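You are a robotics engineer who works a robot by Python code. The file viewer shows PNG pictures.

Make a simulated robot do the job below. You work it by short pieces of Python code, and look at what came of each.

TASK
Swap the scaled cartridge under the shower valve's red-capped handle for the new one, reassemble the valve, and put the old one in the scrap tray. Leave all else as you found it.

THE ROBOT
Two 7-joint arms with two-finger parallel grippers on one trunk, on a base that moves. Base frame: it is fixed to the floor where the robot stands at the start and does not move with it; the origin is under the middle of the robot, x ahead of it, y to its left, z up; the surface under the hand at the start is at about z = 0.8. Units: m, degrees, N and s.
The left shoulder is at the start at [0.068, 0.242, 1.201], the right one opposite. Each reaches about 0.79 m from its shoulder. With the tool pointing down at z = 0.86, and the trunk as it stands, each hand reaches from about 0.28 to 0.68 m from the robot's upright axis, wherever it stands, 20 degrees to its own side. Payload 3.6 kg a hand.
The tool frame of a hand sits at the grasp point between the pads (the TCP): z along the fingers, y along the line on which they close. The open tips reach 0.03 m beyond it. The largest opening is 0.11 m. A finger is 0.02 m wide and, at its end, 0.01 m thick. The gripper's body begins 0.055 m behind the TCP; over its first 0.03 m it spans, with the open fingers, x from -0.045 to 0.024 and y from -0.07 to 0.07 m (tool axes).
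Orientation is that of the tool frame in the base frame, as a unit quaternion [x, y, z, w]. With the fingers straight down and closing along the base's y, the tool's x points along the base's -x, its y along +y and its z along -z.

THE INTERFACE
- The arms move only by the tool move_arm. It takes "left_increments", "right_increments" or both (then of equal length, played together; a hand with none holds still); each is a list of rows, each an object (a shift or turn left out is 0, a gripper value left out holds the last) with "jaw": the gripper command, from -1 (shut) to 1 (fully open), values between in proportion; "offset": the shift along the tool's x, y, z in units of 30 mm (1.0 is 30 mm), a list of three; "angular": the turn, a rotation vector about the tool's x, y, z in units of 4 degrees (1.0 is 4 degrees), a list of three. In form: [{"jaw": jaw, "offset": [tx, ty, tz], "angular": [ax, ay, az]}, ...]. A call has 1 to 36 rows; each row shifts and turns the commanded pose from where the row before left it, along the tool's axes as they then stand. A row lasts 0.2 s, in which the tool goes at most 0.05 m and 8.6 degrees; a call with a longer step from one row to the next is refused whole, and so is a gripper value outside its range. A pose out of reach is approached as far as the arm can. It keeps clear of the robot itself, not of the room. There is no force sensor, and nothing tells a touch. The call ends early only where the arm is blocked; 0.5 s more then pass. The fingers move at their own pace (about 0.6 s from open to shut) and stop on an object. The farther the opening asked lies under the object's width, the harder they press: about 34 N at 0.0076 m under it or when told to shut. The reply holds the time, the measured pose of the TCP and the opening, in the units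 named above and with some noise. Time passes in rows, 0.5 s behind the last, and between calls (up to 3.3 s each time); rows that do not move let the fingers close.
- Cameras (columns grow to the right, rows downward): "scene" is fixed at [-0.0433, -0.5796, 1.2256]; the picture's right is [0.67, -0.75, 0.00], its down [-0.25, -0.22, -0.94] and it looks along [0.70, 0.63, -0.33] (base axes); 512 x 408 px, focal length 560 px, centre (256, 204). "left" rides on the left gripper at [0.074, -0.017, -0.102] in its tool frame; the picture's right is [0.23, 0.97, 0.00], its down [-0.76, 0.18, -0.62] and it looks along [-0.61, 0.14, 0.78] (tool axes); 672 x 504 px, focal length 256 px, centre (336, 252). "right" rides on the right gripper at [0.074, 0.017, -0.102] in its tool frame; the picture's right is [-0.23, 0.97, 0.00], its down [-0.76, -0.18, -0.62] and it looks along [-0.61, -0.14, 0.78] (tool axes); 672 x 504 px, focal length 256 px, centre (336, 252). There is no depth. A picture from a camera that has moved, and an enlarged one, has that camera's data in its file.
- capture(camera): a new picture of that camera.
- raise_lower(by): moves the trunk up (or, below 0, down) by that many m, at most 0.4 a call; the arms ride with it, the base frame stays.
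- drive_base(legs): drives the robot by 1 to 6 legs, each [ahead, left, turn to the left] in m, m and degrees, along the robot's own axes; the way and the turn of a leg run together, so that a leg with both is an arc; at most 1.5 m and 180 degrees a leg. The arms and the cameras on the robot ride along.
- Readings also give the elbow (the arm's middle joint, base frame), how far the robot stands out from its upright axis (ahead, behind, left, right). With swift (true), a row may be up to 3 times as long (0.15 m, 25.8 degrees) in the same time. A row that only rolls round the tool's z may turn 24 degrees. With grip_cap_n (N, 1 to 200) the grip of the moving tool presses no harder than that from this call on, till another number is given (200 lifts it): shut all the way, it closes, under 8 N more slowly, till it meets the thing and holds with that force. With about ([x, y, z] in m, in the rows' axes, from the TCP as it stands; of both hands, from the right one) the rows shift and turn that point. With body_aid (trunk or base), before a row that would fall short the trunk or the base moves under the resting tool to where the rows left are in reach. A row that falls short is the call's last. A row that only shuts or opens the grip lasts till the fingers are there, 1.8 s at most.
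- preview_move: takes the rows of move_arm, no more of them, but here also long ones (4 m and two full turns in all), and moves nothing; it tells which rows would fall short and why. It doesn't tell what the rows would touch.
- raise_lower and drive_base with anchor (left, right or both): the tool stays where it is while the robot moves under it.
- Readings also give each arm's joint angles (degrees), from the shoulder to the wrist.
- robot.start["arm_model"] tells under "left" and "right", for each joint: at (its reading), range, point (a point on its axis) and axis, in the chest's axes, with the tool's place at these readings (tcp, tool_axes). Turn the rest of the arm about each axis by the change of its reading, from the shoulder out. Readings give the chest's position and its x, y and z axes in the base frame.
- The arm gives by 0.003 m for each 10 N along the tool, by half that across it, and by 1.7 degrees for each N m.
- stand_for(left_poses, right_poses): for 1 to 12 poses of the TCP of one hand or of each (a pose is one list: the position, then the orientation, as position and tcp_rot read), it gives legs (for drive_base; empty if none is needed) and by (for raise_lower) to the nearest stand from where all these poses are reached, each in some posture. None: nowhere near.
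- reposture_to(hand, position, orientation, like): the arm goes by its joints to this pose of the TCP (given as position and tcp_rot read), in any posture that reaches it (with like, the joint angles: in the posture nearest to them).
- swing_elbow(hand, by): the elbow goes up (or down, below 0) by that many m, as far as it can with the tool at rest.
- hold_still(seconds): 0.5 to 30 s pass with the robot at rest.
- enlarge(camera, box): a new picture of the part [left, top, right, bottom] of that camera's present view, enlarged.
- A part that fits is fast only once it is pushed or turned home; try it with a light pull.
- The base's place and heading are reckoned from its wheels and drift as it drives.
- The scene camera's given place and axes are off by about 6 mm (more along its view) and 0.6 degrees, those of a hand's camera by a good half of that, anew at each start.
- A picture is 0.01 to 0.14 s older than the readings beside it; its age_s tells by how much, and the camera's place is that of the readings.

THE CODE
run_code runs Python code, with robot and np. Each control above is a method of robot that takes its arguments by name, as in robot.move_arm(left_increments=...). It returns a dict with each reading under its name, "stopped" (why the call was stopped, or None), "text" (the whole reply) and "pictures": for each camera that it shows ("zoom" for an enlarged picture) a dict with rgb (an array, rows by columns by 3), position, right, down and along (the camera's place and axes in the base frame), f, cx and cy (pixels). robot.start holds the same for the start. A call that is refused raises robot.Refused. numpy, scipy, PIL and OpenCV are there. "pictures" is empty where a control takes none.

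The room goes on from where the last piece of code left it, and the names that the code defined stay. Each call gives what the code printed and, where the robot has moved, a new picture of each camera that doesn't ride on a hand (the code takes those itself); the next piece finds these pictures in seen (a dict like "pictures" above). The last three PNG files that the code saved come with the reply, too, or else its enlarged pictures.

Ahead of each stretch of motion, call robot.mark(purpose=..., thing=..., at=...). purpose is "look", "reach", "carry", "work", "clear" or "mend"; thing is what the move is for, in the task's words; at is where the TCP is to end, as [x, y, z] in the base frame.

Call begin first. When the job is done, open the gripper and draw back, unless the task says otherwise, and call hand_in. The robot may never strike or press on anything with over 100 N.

Request:
begin()

```text
The code runs in /workdir/runs/start0.
time_s: 0.0
left_position: [0.4904, 0.1352, 1.0021]
left_tcp_rot: [-0.001, 1.0, -0.001, 0.0]
left_opening: 0.1101
left_joint angles: [82.0, 30.6, -70.6, 98.8, 124.6, -129.2, 111.1]
left_elbow: [0.3426, 0.379, 1.1322]
right_position: [0.3964, -0.1117, 1.0741]
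right_tcp_rot: [0.0, 1.0, 0.0, 0.0]
right_opening: 0.1099
right_joint angles: [115.1, 34.2, -97.2, 118.2, -108.4, 103.4, -129.8]
right_elbow: [0.33, -0.3947, 1.2784]
trunk travel left (down, up): [-0.316, 0.447]
robot x, y, heading: [0.0012, -0.0024, 0.2]
stands out: [0.546, 0.271, 0.448, 0.456]
chest position: [0.049, -0.0006, 1.2029]
chest axes: [[0.991, 0.0, -0.1337], [0.0, 1.0, 0.0], [0.1337, 0.0, 0.991]]
at 0 s; pictures: scene
```

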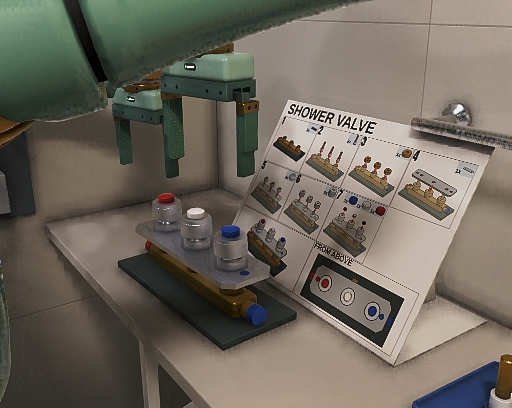

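```python
from PIL import Image
import json
print(robot.start.keys())
print(robot.start['text'])
print(robot.start['arm_model'])
def save(p,name):
    Image.fromarray(np.asarray(p['rgb']).astype(np.uint8)).save(name)
P={}
for c in ['left','right']:
    r=robot.capture(camera=c)
    p=r['pictures'][c]; P[c+'0']=p
    save(p,c+'0.png')
    print({k:v for k,v in p.items() if k!='rgb'})
r=robot.enlarge(camera='scene',box=[230,90,500,370])
save(r['pictures']['zoom'],'z.png')
print(r['text'])
```

```text
dict_keys(['stopped', 'text', 'time_s', 'left_position', 'left_tcp_rot', 'left_opening', 'left_joint angles', 'left_elbow', 'right_position', 'right_tcp_rot', 'right_opening', 'right_joint angles', 'right_elbow', 'trunk travel left (down, up)', 'robot x, y, heading', 'stands out', 'chest position', 'chest axes', 'pictures', 'arm_model'])
time_s: 0.0
left_position: [0.4904, 0.1352, 1.0021]
left_tcp_rot: [-0.001, 1.0, -0.001, 0.0]
left_opening: 0.1101
left_joint angles: [82.0, 30.6, -70.6, 98.8, 124.6, -129.2, 111.1]
left_elbow: [0.3426, 0.379, 1.1322]
right_position: [0.3964, -0.1117, 1.0741]
right_tcp_rot: [0.0, 1.0, 0.0, 0.0]
right_opening: 0.1099
right_joint angles: [115.1, 34.2, -97.2, 118.2, -108.4, 103.4, -129.8]
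right_elbow: [0.33, -0.3947, 1.2784]
trunk travel left (down, up): [-0.316, 0.447]
robot x, y, heading: [0.0012, -0.0024, 0.2]
stands out: [0.546, 0.271, 0.448, 0.456]
chest position: [0.049, -0.0006, 1.2029]
chest axes: [[0.991, 0.0, -0.1337], [0.0, 1.0, 0.0], [0.1337, 0.0, 0.991]]
{'left': {'at': [82.05, 30.62, -70.58, 98.81, 124.63, -129.17, 111.07], 'range': [[-66.0, 170.0], [-23.0, 147.0], [-147.0, 147.0], [2.0, 144.0], [-164.0, 164.0], [-164.0, 164.0], [-172.0, 172.0]], 'point': [[0.0193, 0.1737, 0.0002], [0.0193, 0.2417, 0.0002], [0.0991, 0.2894, -0.0109], [0.3004, 0.377, -0.0291], [0.3628, 0.3069, -0.0057], [0.4382, 0.1346, 0.0487], [0.4456, 0.1345, -0.0058]], 'axis': [[0.0, -1.0, 0.0], [0.1378, 0.0, 0.9905], [-0.8523, -0.5094, 0.1186], [0.0378, -0.2861, -0.9575], [-0.385, 0.88, -0.2781], [-0.8682, 0.3108, 0.3869], [-0.1344, 0.0005, 0.9909]], 'slides': [False, False, False, False, False, False, False], 'tcp': [0.4637, 0.1345, -0.1396], 'tool_axes': [[-0.9909, -0.0009, -0.1344], [-0.0008, 1.0, -0.0006], [0.1344, -0.0005, -0.9909]]}, 'right': {'at': [115.11, 34.18, -97.24, 118.2, -108.36, 103.44, -129.82], 'range': [[-66.0, 170.0], [-23.0, 147.0], [-147.0, 147.0], [2.0, 144.0], [-164.0, 164.0], [-164.0, 164.0], [-172.0, 172.0]], 'point': [[0.0193, -0.1737, 0.0002], [0.0193, -0.2417, 0.0002], [0.0894, -0.2943, 0.0331], [0.2692, -0.3931, 0.1134], [0.3089, -0.3051, 0.1188], [0.3359, -0.1114, 0.1075], [0.3432, -0.1114, 0.0529]], 'axis': [[0.0, -1.0, 0.0], [0.4248, 0.0, -0.9053], [0.7489, -0.5618, 0.3514], [-0.3573, 0.1042, 0.9281], [0.138, 0.9887, -0.0579], [-0.5927, 0.5544, -0.5843], [0.1332, 0.0, -0.9911]], 'slides': [False, False, False, False, False, False, False], 'tcp': [0.3612, -0.1114, -0.0809], 'tool_axes': [[-0.9911, -0.0002, -0.1332], [-0.0002, 1.0, 0.0], [0.1332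, 0.0, -0.9911]]}}
{'position': array([0.4164, 0.1165, 1.1043]), 'right': array([-2.281e-01,  9.736e-01,  5.000e-04]), 'down': array([0.7619, 0.1782, 0.6227]), 'along': array([ 0.6062,  0.1423, -0.7825]), 'f': 256.1, 'cx': 336.0, 'cy': 252.0, 'age_s': 0.028}
{'position': array([ 0.322 , -0.0941,  1.1777]), 'right': array([ 2.280e-01,  9.737e-01, -3.000e-04]), 'down': array([ 0.7615, -0.1781,  0.6232]), 'along': array([ 0.6067, -0.1424, -0.7821]), 'f': 256.1, 'cx': 336.0, 'cy': 252.0, 'age_s': 0.03}
1.46 times; it has an f, cx and cy of its own
at 0 s; pictures: left0.png, right0.png, z.png
```

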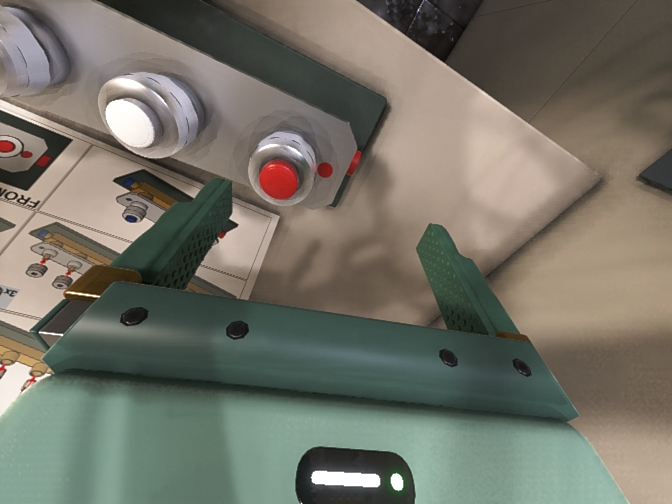

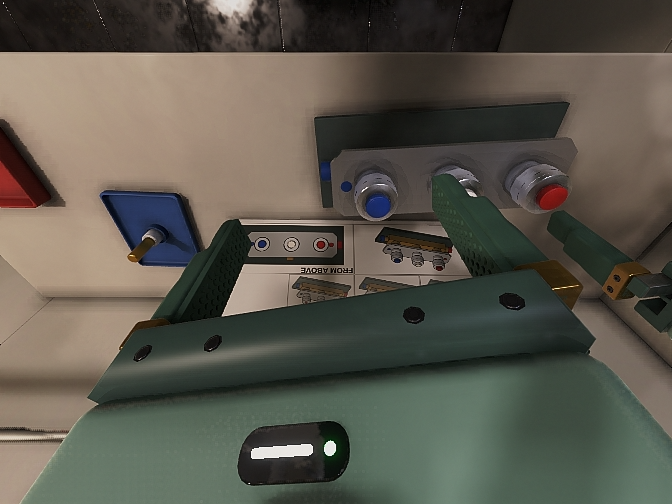

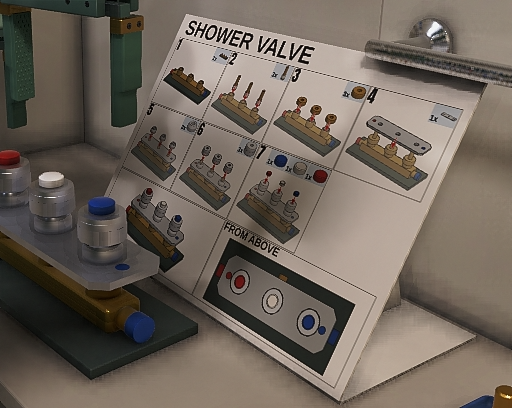

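```python
def zoom(cam,box,name,up=2):
    r=robot.enlarge(camera=cam,box=box)
    p=r['pictures']['zoom']
    im=Image.fromarray(np.asarray(p['rgb']).astype(np.uint8))
    if up!=1: im=im.resize((im.width*up,im.height*up),Image.LANCZOS)
    im.save(name)
    return p
a=zoom('scene',[268,115,358,187],'z1.png')
a=zoom('scene',[340,128,480,230],'z2.png')
a=zoom('scene',[245,160,340,240],'z3.png')
```

```text
at 0 s; pictures: z1.png, z2.png, z3.png
```

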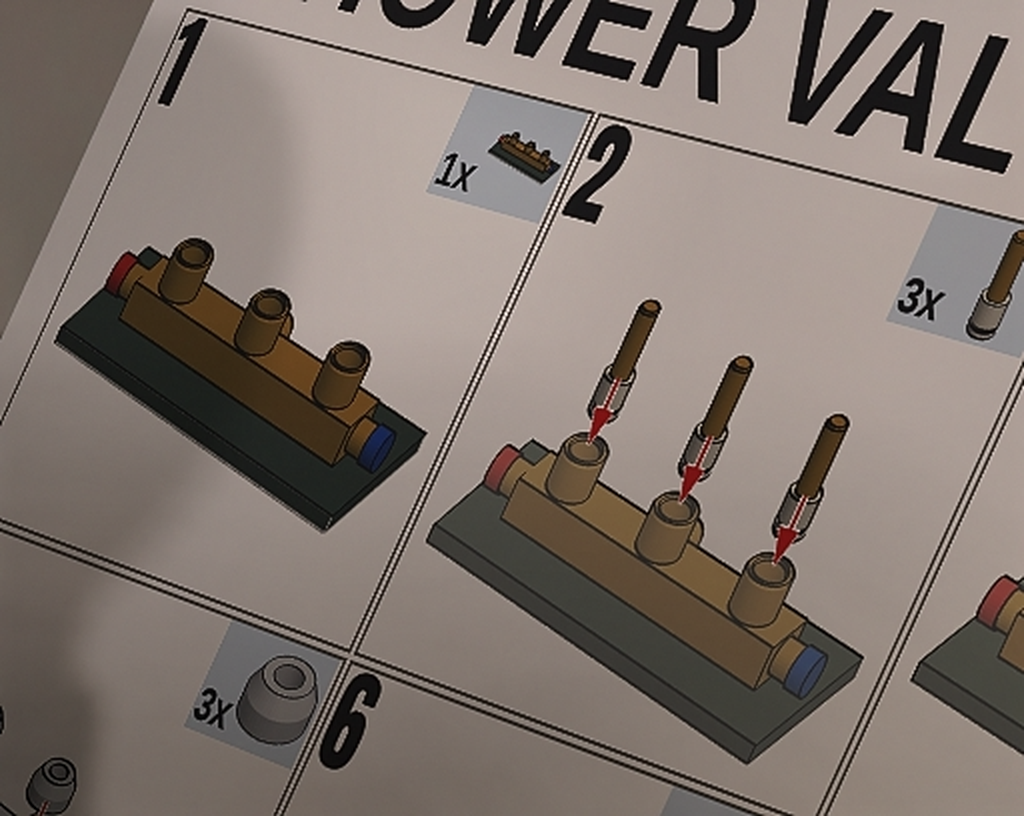

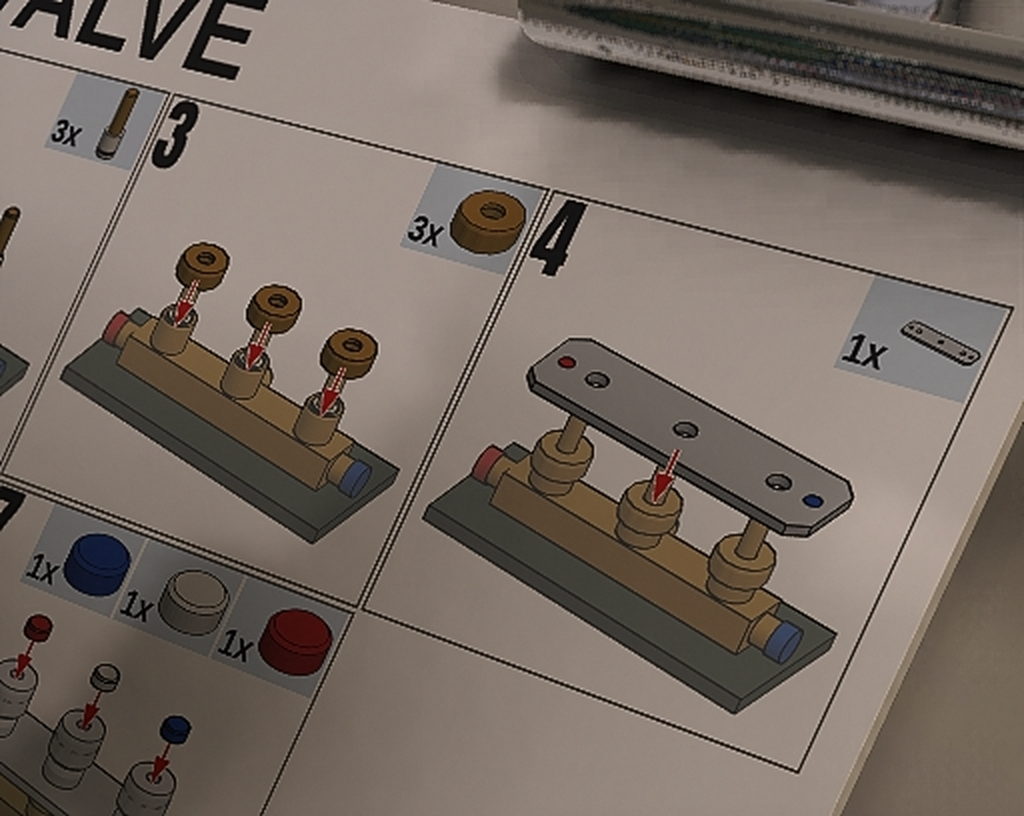

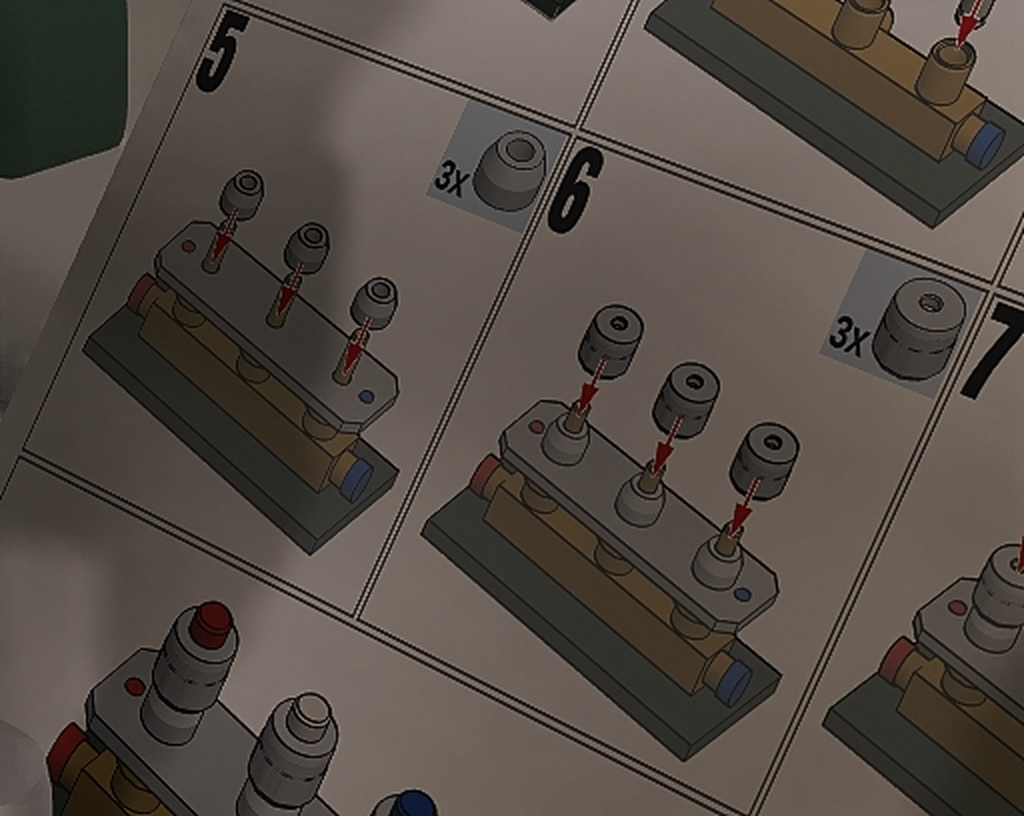

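```python
a=zoom('scene',[315,185,405,265],'z1.png')
a=zoom('scene',[110,180,300,350],'z2.png')
a=zoom('scene',[140,185,260,281],'z3.png')
```

```text
at 0 s; pictures: z1.png, z2.png, z3.png
```

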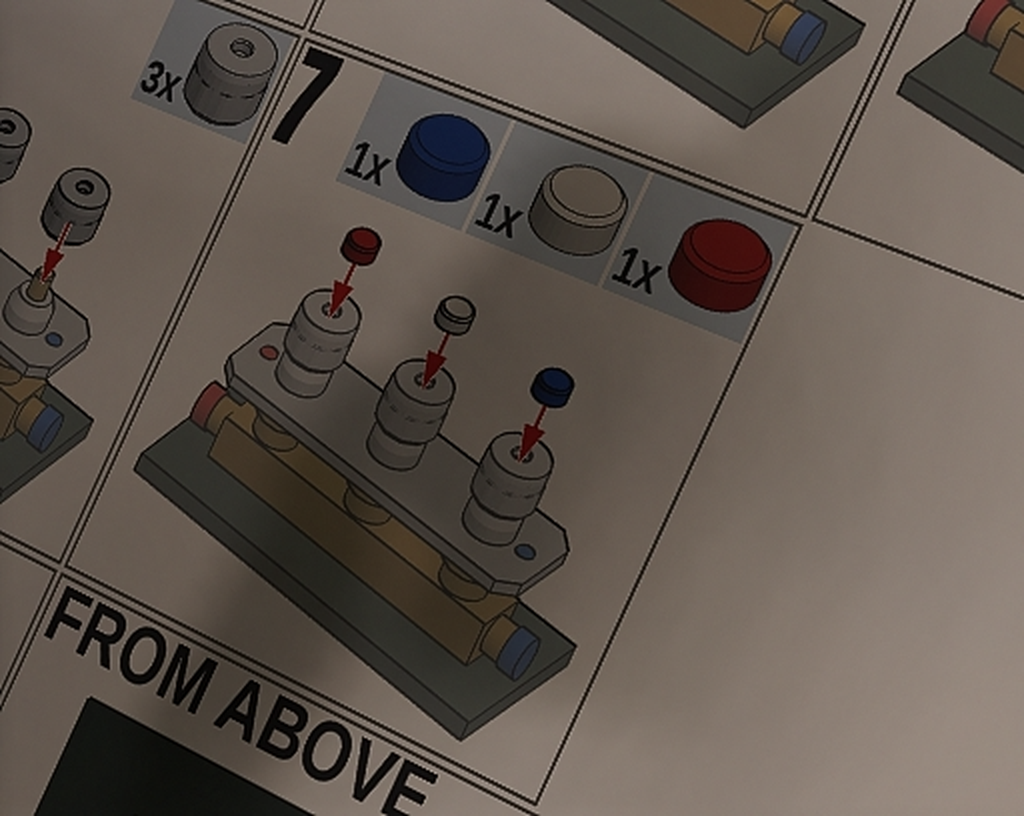

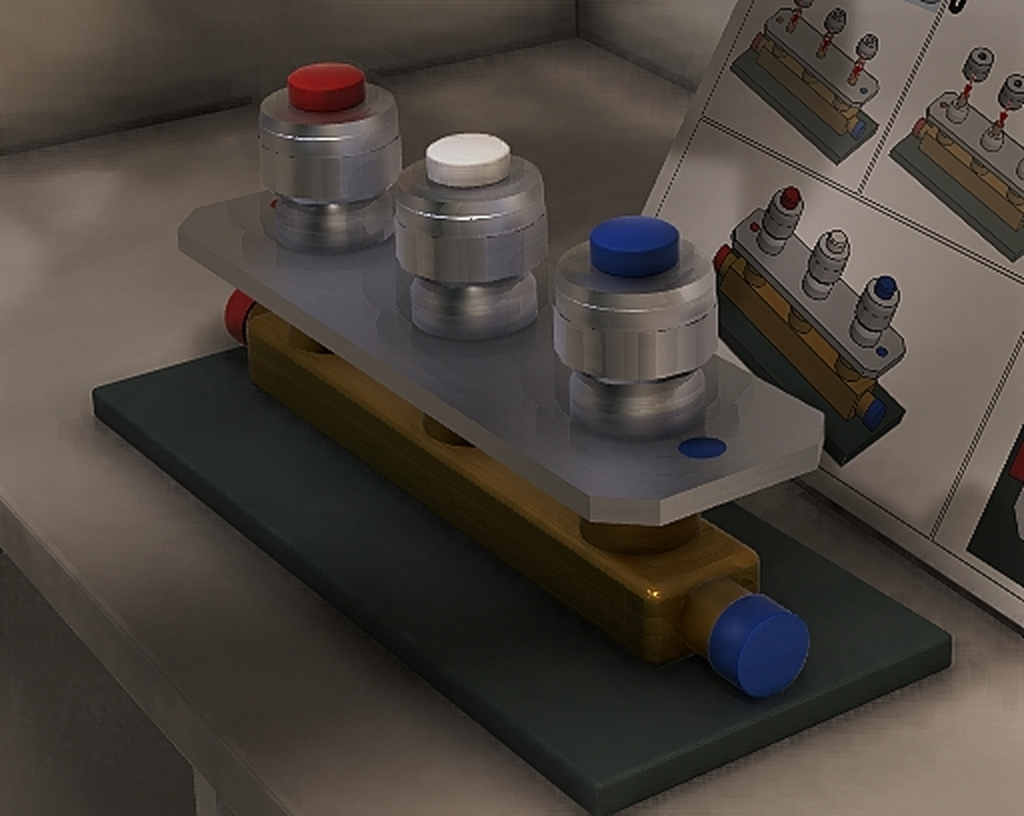

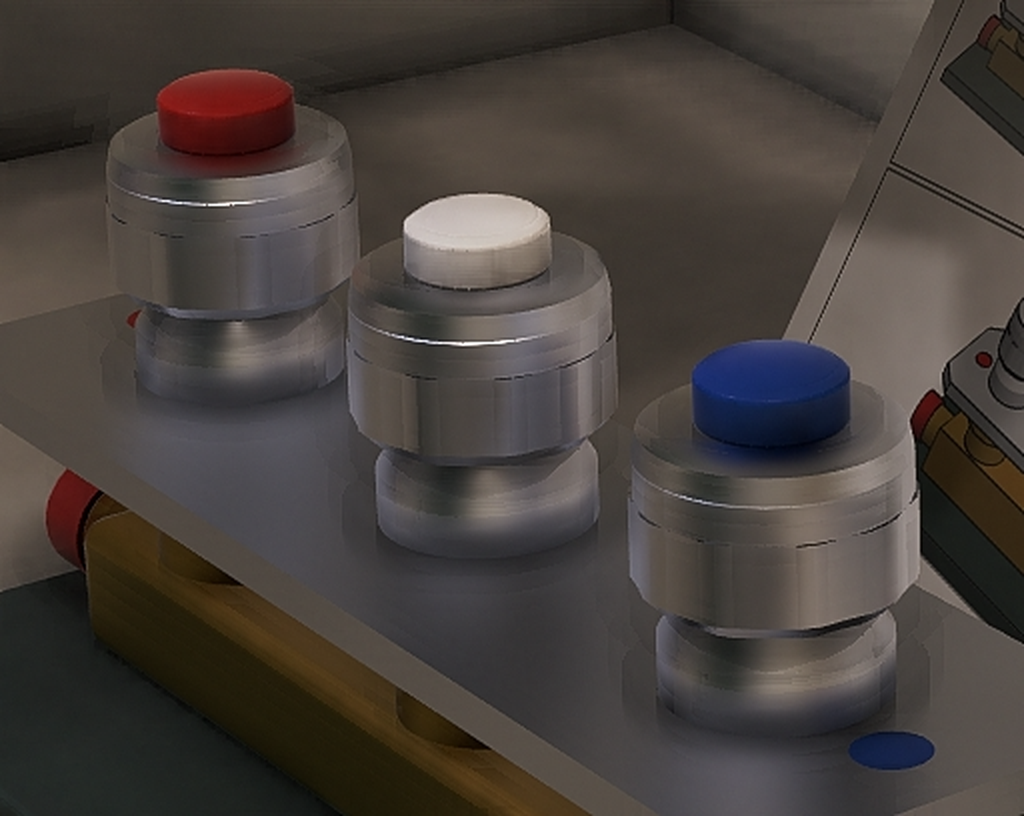

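```python
a=zoom('right',[300,80,600,260],'z1.png')
a=zoom('right',[0,100,220,290],'z2.png')
a=zoom('left',[80,40,400,260],'z3.png')
```

```text
at 0 s; pictures: z1.png, z2.png, z3.png
```

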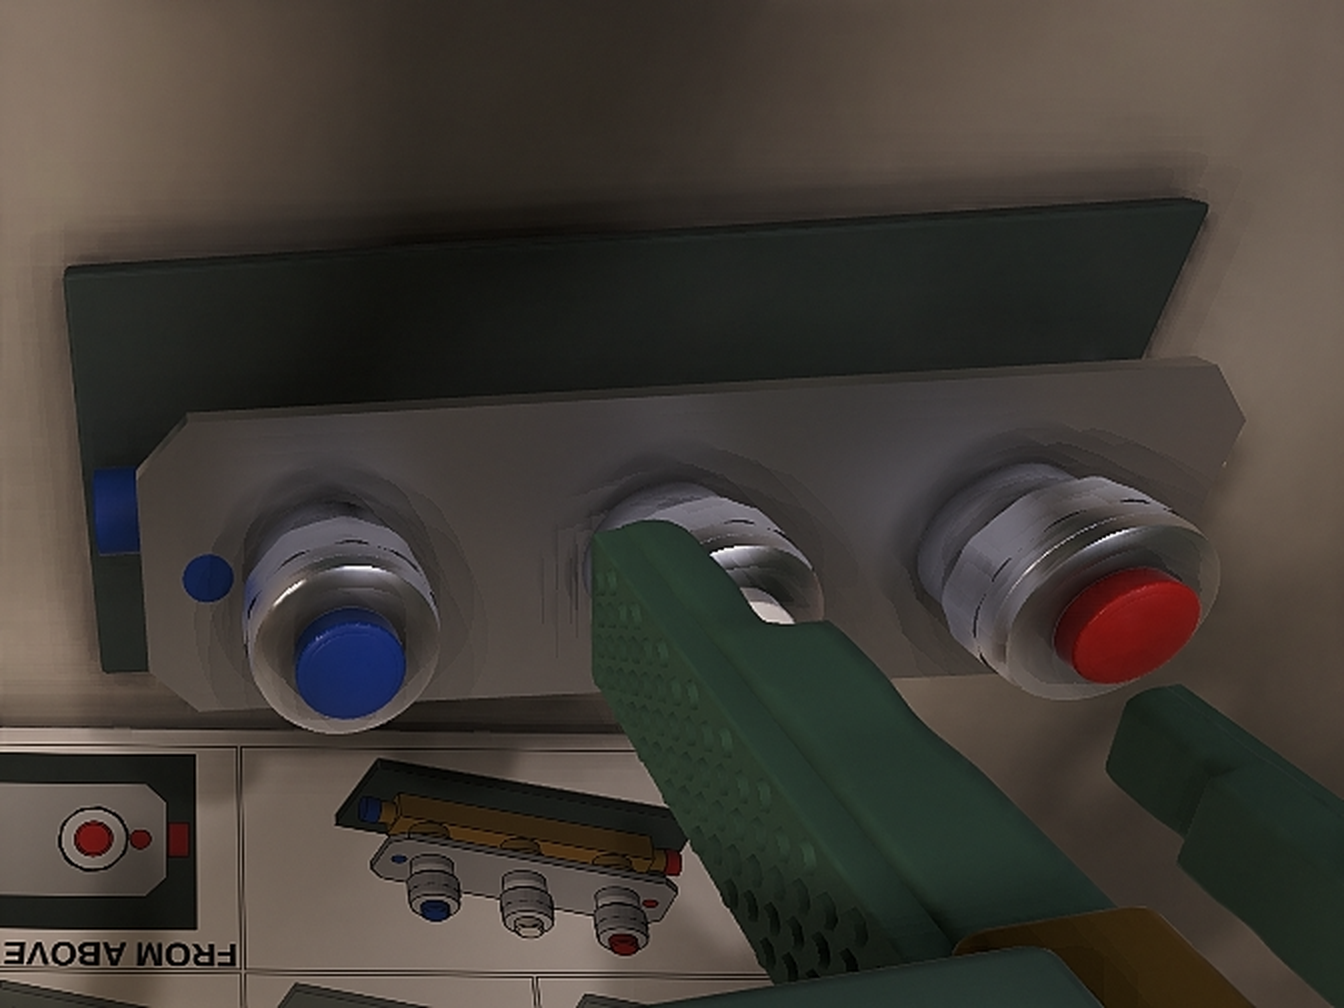

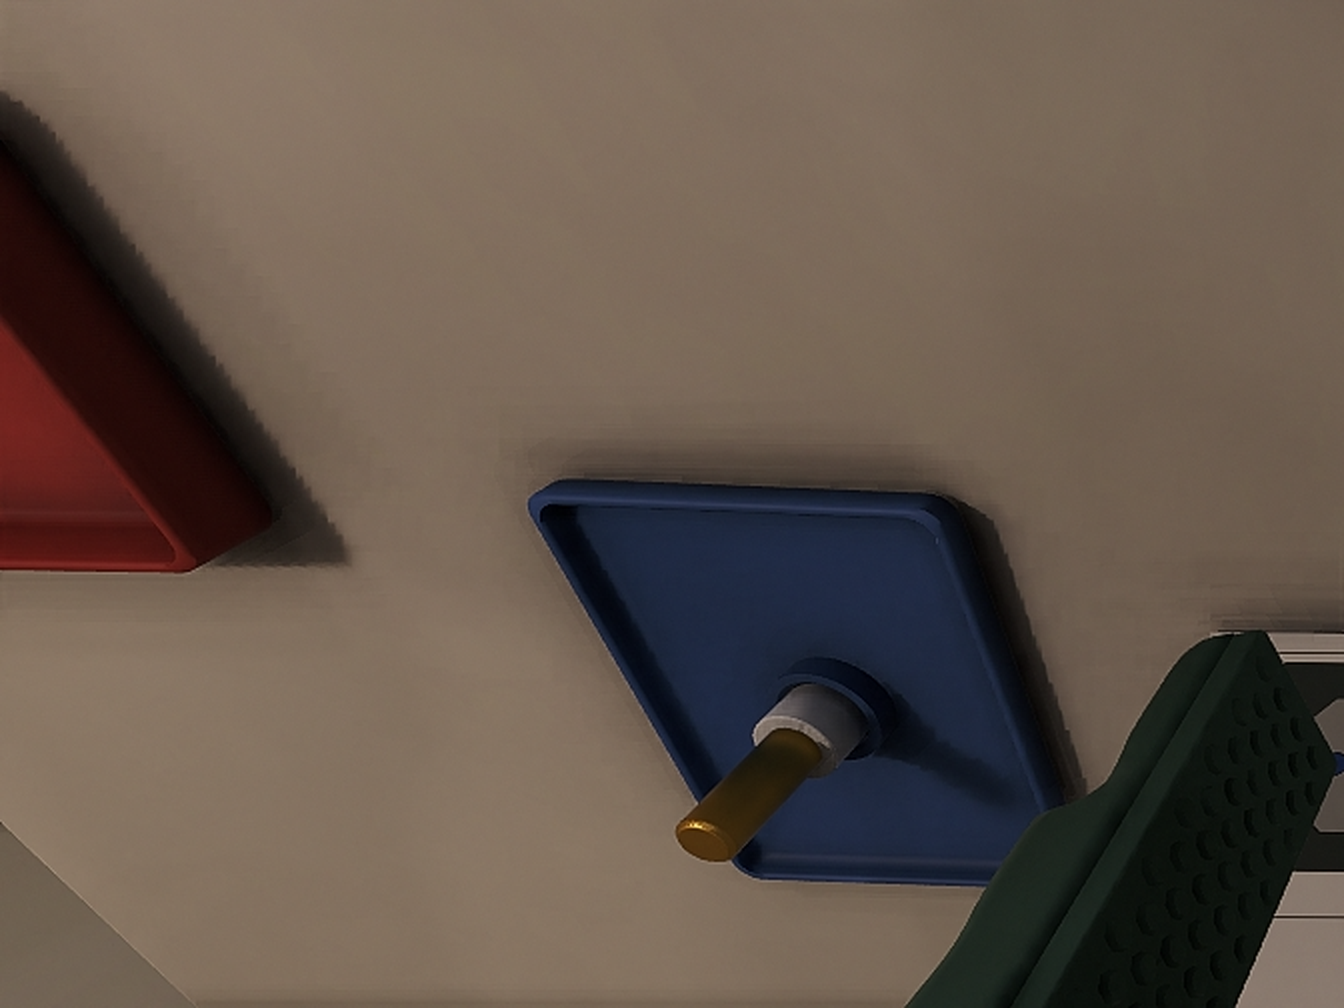

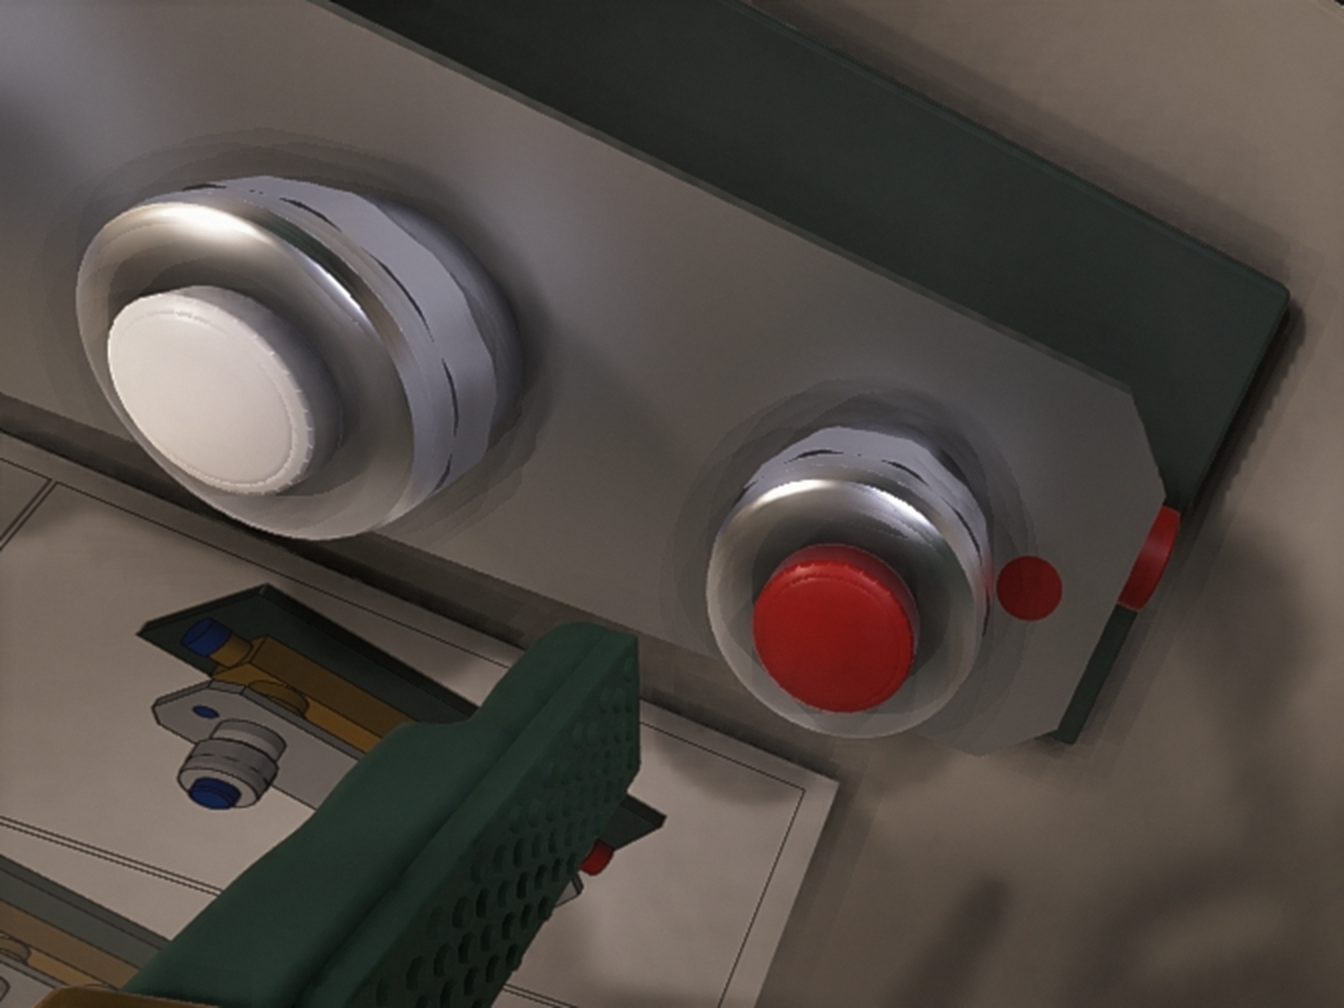

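```python
import cv2
from scipy.spatial.transform import Rotation as Rot
from scipy.optimize import least_squares
np.set_printoptions(precision=4,suppress=True,linewidth=160)
P['scene0']=robot.start['pictures']['scene']
def Zm(cam,box,name=None,up=2):
    r=robot.enlarge(camera=cam,box=box)
    p=dict(r['pictures']['zoom'])
    im=Image.fromarray(np.asarray(p['rgb']).astype(np.uint8))
    if up!=1:
        im=im.resize((im.width*up,im.height*up),Image.LANCZOS)
        p['f']*=up; p['cx']*=up; p['cy']*=up; p['rgb']=np.array(im)
    if name: im.save(name)
    return p
def ray(p,u,v):
    d=np.array(p['along'])+np.array(p['right'])*(u-p['cx'])/p['f']+np.array(p['down'])*(v-p['cy'])/p['f']
    return np.array(p['position'],float),d/np.linalg.norm(d)
def proj(p,X):
    X=np.asarray(X,float)-np.array(p['position'])
    z=X@np.array(p['along'])
    return np.stack([p['cx']+p['f']*(X@np.array(p['right']))/z,p['cy']+p['f']*(X@np.array(p['down']))/z],-1)
def onz(p,u,v,z):
    o,d=ray(p,u,v); return o+d*(z-o[2])/d[2]
def tri(obs):
    A=np.zeros((3,3));b=np.zeros(3);rs=[]
    for p,u,v in obs:
        o,d=ray(p,u,v);M=np.eye(3)-np.outer(d,d);A+=M;b+=M@o;rs.append((o,M))
    X=np.linalg.solve(A,b)
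    return X,[round(float(np.linalg.norm(M@(X-o)))*1000,1) for o,M in rs]
S1=Zm('scene',[110,180,300,350]);S2=Zm('scene',[140,185,260,281])
R1=Zm('right',[300,80,600,260]);R2=Zm('right',[0,100,220,290]);L1=Zm('left',[80,40,400,260])
for n,p in dict(S1=S1,S2=S2,R1=R1,R2=R2,L1=L1).items(): print(n,p['f'],p['cx'],p['cy'],p['rgb'].shape)
print({k:v for k,v in P['scene0'].items() if k!='rgb'})
print('red',tri([(S2,226,92),(R1,1132,631),(L1,832,637)]))
print('white',tri([(S2,477,219),(L1,204,396)]))
print('blue',tri([(S2,771,369),(R1,349,671)]))
print('blue dot',tri([(S2,892,750),(R1,208,578)]))
print('base corner near-left',tri([(S1,94,391),(R1,1207,205),(L1,1289,291)]))
print('base corner near-right',tri([(S1,600,790),(R1,66,271)]))
print('base corner far-right',tri([(S1,951,636),(R1,102,672)]))
print('plate c',tri([(S1,179,229),(R1,1217,366),(L1,1133,396)]))
print('plate c',tri([(S1,192,208),(R1,1245,421),(L1,1166,500)]))
print('plate c',tri([(S1,590,499),(R1,187,417)]))
print('plate c',tri([(S1,660,503),(R1,136,474)]))
print('plate c',tri([(S1,822,444),(R1,148,672)]))
print('plate c',tri([(S1,822,412),(R1,198,711)]))
S3=Zm('scene',[400,320,512,408],'z1.png')
S4=Zm('scene',[0,130,260,340],'z2.png')
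```

```text
S1 2690.4 756.8 115.2 (816, 1024, 3)
S2 4764.2 988.0 161.6 (816, 1024, 3)
R1 1147.2 161.2 871.4 (1008, 1344, 3)
R2 1358.6 1782.6 806.4 (1008, 1344, 3)
L1 1075.6 1075.2 932.4 (1008, 1344, 3)
{'position': array([-0.0433, -0.5796,  1.2256]), 'right': array([ 0.6659, -0.7461,  0.    ]), 'down': array([-0.2472, -0.2206, -0.9435]), 'along': array([ 0.7039,  0.6283, -0.3313]), 'f': 560.5, 'cx': 256.0, 'cy': 204.0, 'age_s': 0.046}
red (array([0.4928, 0.094 , 0.9398]), [2.8, 3.4, 1.0])
white (array([0.4785, 0.0061, 0.9409]), [0.7, 0.7])
blue (array([ 0.4592, -0.0823,  0.9417]), [1.9, 1.9])
blue dot (array([ 0.4541, -0.1129,  0.8864]), [1.9, 1.9])
base corner near-left (array([0.4424, 0.1721, 0.8186]), [3.5, 3.5, 1.3])
base corner near-right (array([ 0.3854, -0.1377,  0.8194]), [2.7, 2.7])
base corner far-right (array([ 0.5095, -0.1601,  0.8202]), [1.9, 1.9])
plate c (array([0.459 , 0.1369, 0.8843]), [3.2, 3.3, 1.0])
plate c (array([0.4748, 0.1485, 0.8844]), [2.0, 3.1, 1.4])
plate c (array([ 0.4121, -0.1096,  0.8855]), [2.3, 2.3])
plate c (array([ 0.423 , -0.1254,  0.8853]), [2.3, 2.3])
plate c (array([ 0.4789, -0.1356,  0.8855]), [2.2, 2.2])
plate c (array([ 0.4935, -0.1239,  0.8868]), [1.6, 1.6])
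at 0 s; pictures: z1.png, z2.png
```

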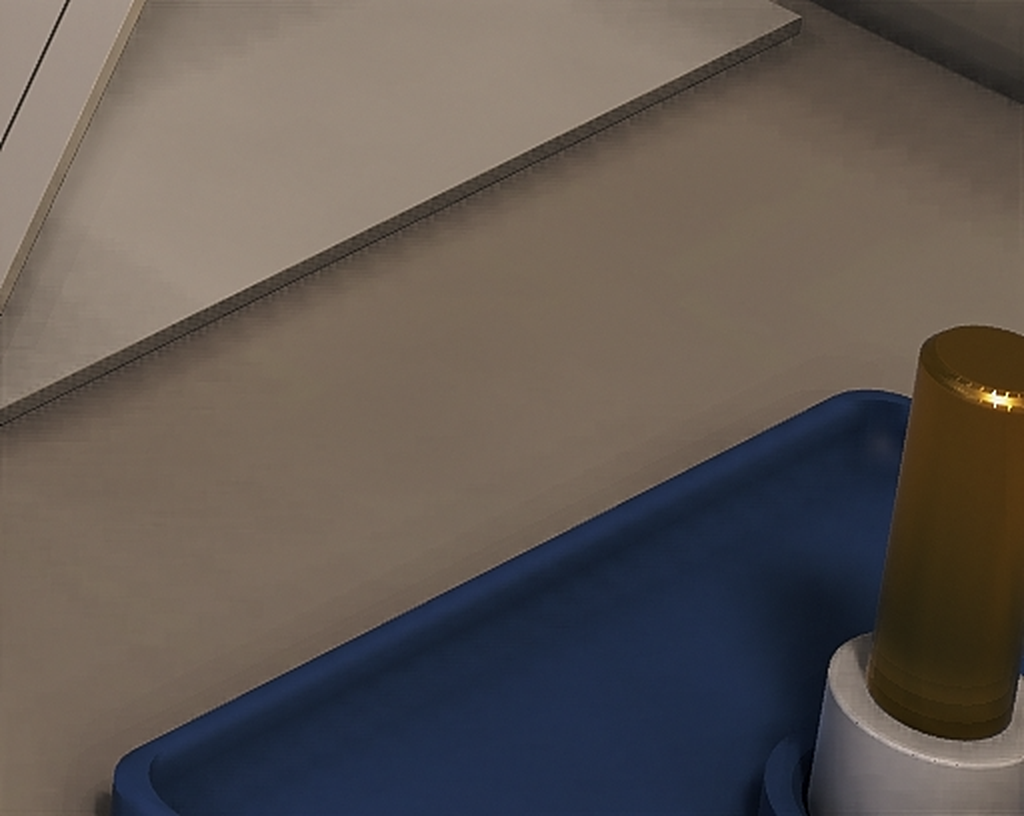

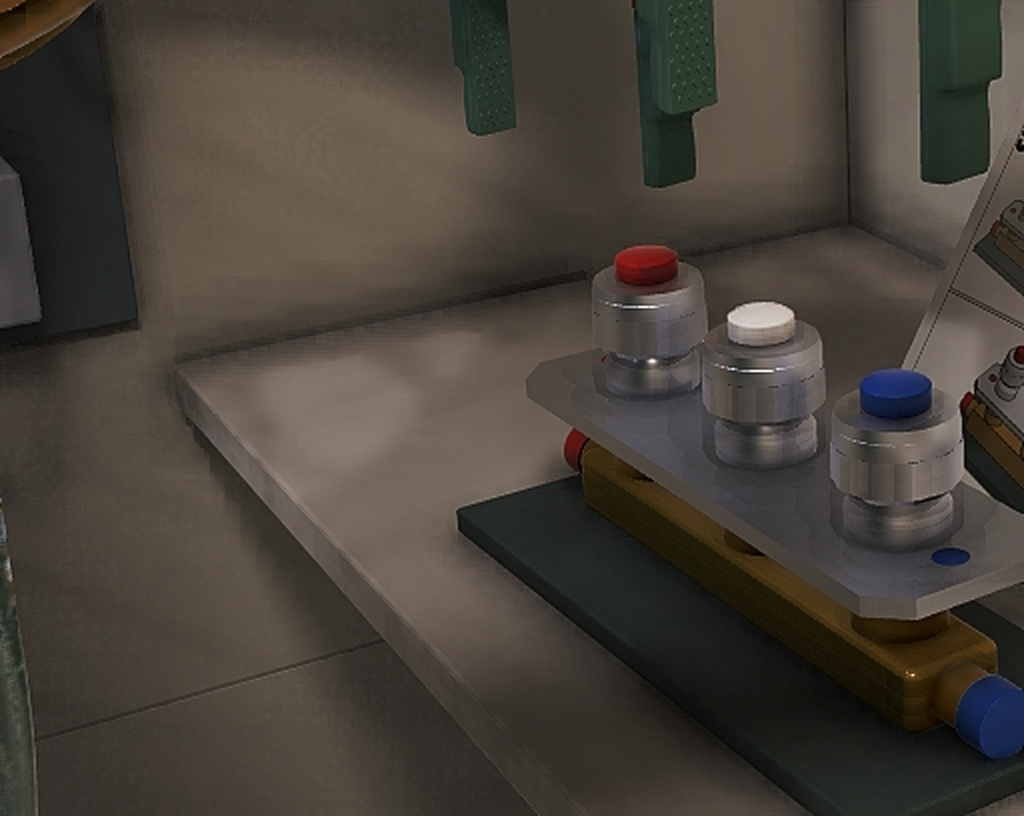

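```python
def ortho(p,z,xr=(0.2,0.9),yr=(-0.7,0.6),res=0.001):
    xs=np.arange(xr[1],xr[0],-res);ys=np.arange(yr[1],yr[0],-res)
    X,Y=np.meshgrid(xs,ys,indexing='ij')
    Pn=np.stack([X,Y,np.full_like(X,z)],-1)
    uv=proj(p,Pn).astype(np.float32)
    zz=(Pn-np.array(p['position']))@np.array(p['along'])
    im=cv2.remap(np.asarray(p['rgb']).astype(np.uint8),uv[...,0]-0.5,uv[...,1]-0.5,cv2.INTER_LINEAR)
    im[zz<=0]=0
    return im
def grid(im,xr=(0.2,0.9),yr=(-0.7,0.6),res=0.001,step=0.1):
    im=im.copy()
    for x in np.arange(np.ceil(xr[0]/step)*step,xr[1],step):
        r=int(round((xr[1]-x)/res));cv2.line(im,(0,r),(im.shape[1],r),(255,255,0),1);cv2.putText(im,'%.2f'%x,(2,r-2),0,0.45,(255,255,0),1)
    for y in np.arange(np.ceil(yr[0]/step)*step,yr[1],step):
        c=int(round((yr[1]-y)/res));cv2.line(im,(c,0),(c,im.shape[0]),(255,255,0),1);cv2.putText(im,'%.2f'%y,(c+2,12),0,0.45,(255,255,0),1)
    return im
for i,k in enumerate(['scene0','left0','right0']):
    Image.fromarray(grid(ortho(P[k],0.81))).save('o%d.png'%i)
print('table corner',tri([(S4,176,366),(P['left0'],601,177)]))
print('stem top',tri([(S3,980,360),(R2,705,843)]))
print('tray corner',tri([(S3,125,762),(R2,945,503)]))
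```

```text
table corner (array([0.4625, 0.4491, 0.81  ]), [2.1, 2.1])
stem top (array([ 0.4928, -0.4455,  0.886 ]), [0.6, 0.6])
tray corner (array([ 0.4409, -0.3711,  0.8201]), [4.5, 4.5])
at 0 s; pictures: o0.png, o1.png, o2.png
```

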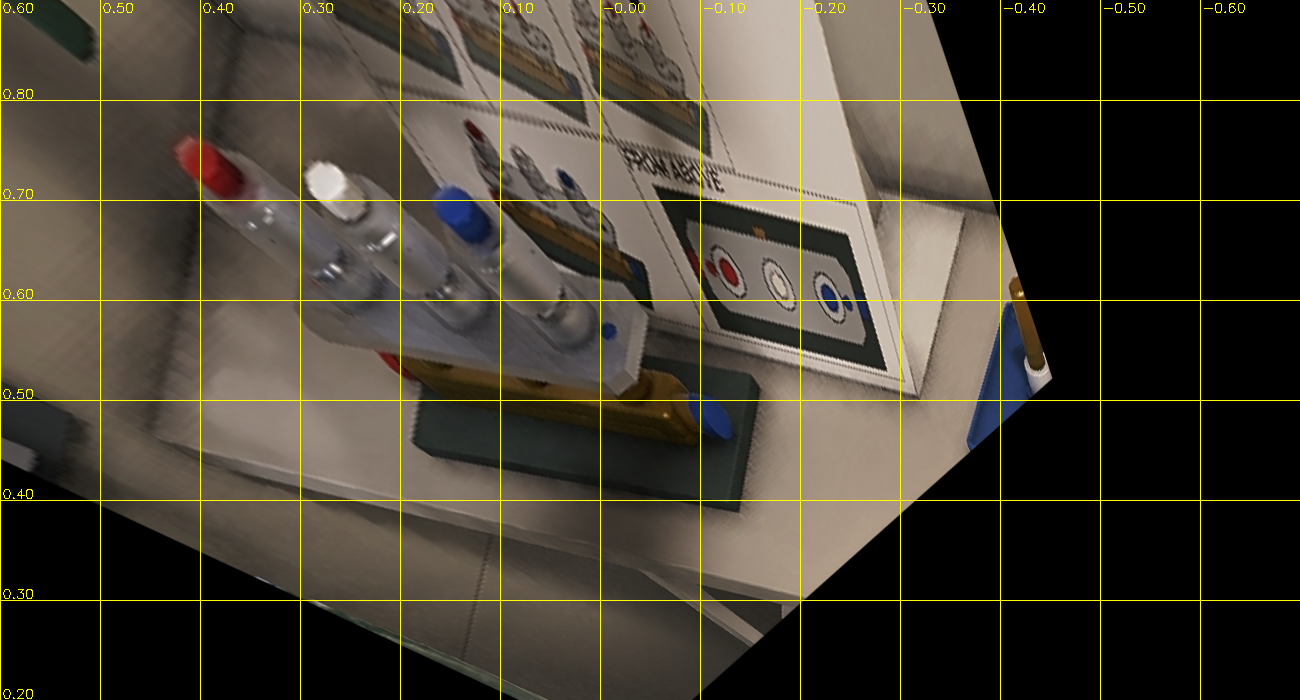

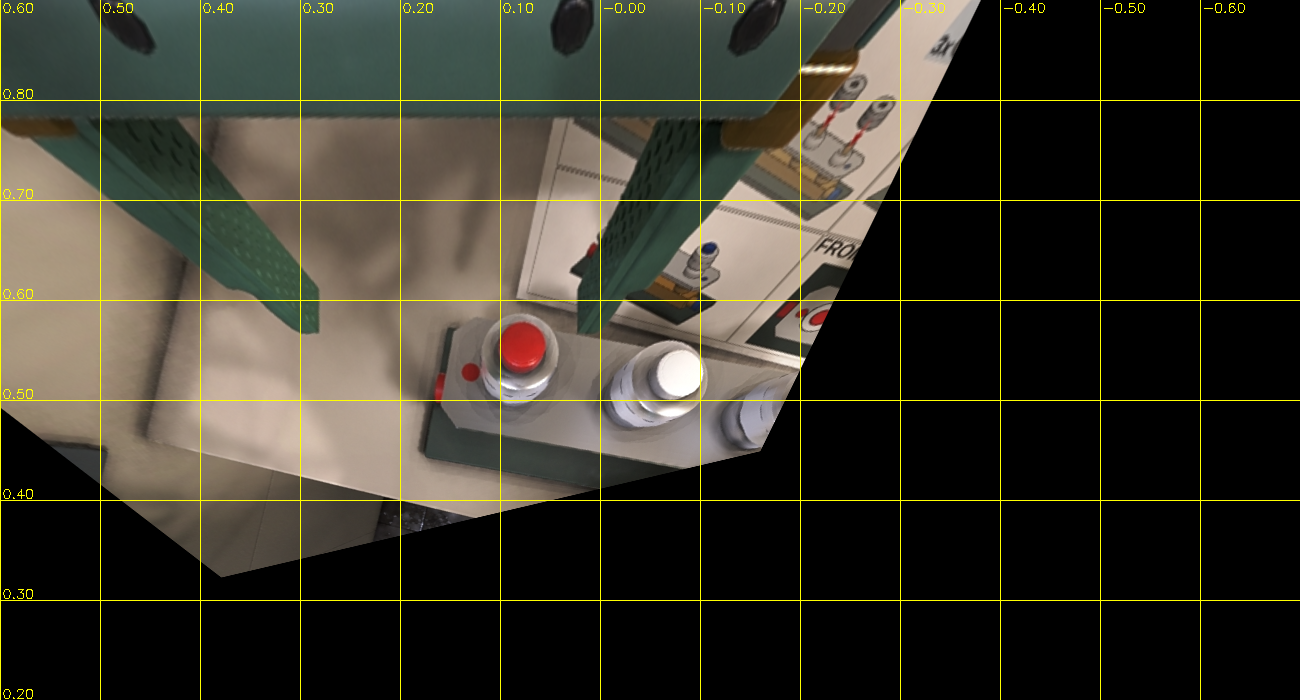

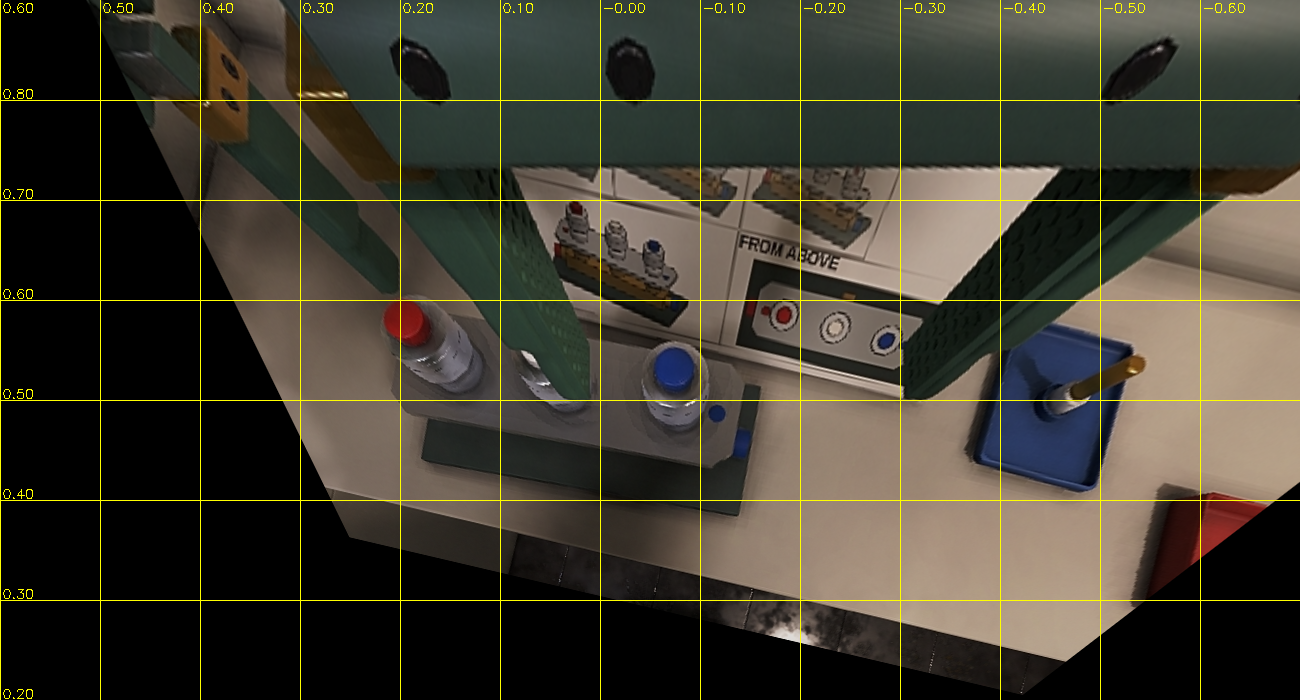

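```python
print('far corner',onz(S4,850,222,0.81),'near',onz(S4,176,366,0.81))
print('panel corner',tri([(S4,137,327),(P['left0'],638,179)]))
a=Zm('left',[500,0,672,260],'z1.png')
a=Zm('scene',[0,100,120,408],'z2.png')
a=Zm('scene',[325,195,385,243],'z3.png')
def rows_to(p0,R0,p1,R1,n,jaw=None):
    out=[];p=np.array(p0,float);R=R0
    rv=(R0.inv()*R1).as_rotvec()
    for i in range(1,n+1):
        pn=np.array(p0)+(np.array(p1)-np.array(p0))*i/n; Rn=R0*Rot.from_rotvec(rv*i/n)
        row={'offset':list(R.inv().apply(pn-p)/0.03),'angular':list(np.degrees((R.inv()*Rn).as_rotvec())/4)}
        if jaw is not None: row['jaw']=jaw
        out.append(row);p,R=pn,Rn
    return out
Rd=Rot.from_quat([0,1,0,0])
r=robot.preview_move(left_increments=rows_to(robot.start['left_position'],Rd,[0.5,0.24,0.85],Rd,6))
print(r)
```

```text
far corner [0.872  0.3597 0.81  ] near [0.4626 0.4454 0.81  ]
panel corner (array([0.4521, 0.4659, 0.8311]), [2.8, 2.8])
{'stopped': None, 'text': 'every row is in reach', 'every row is in reach': '', 'pictures': {}}
at 0 s; pictures: scene, z1.png, z2.png, z3.png
```

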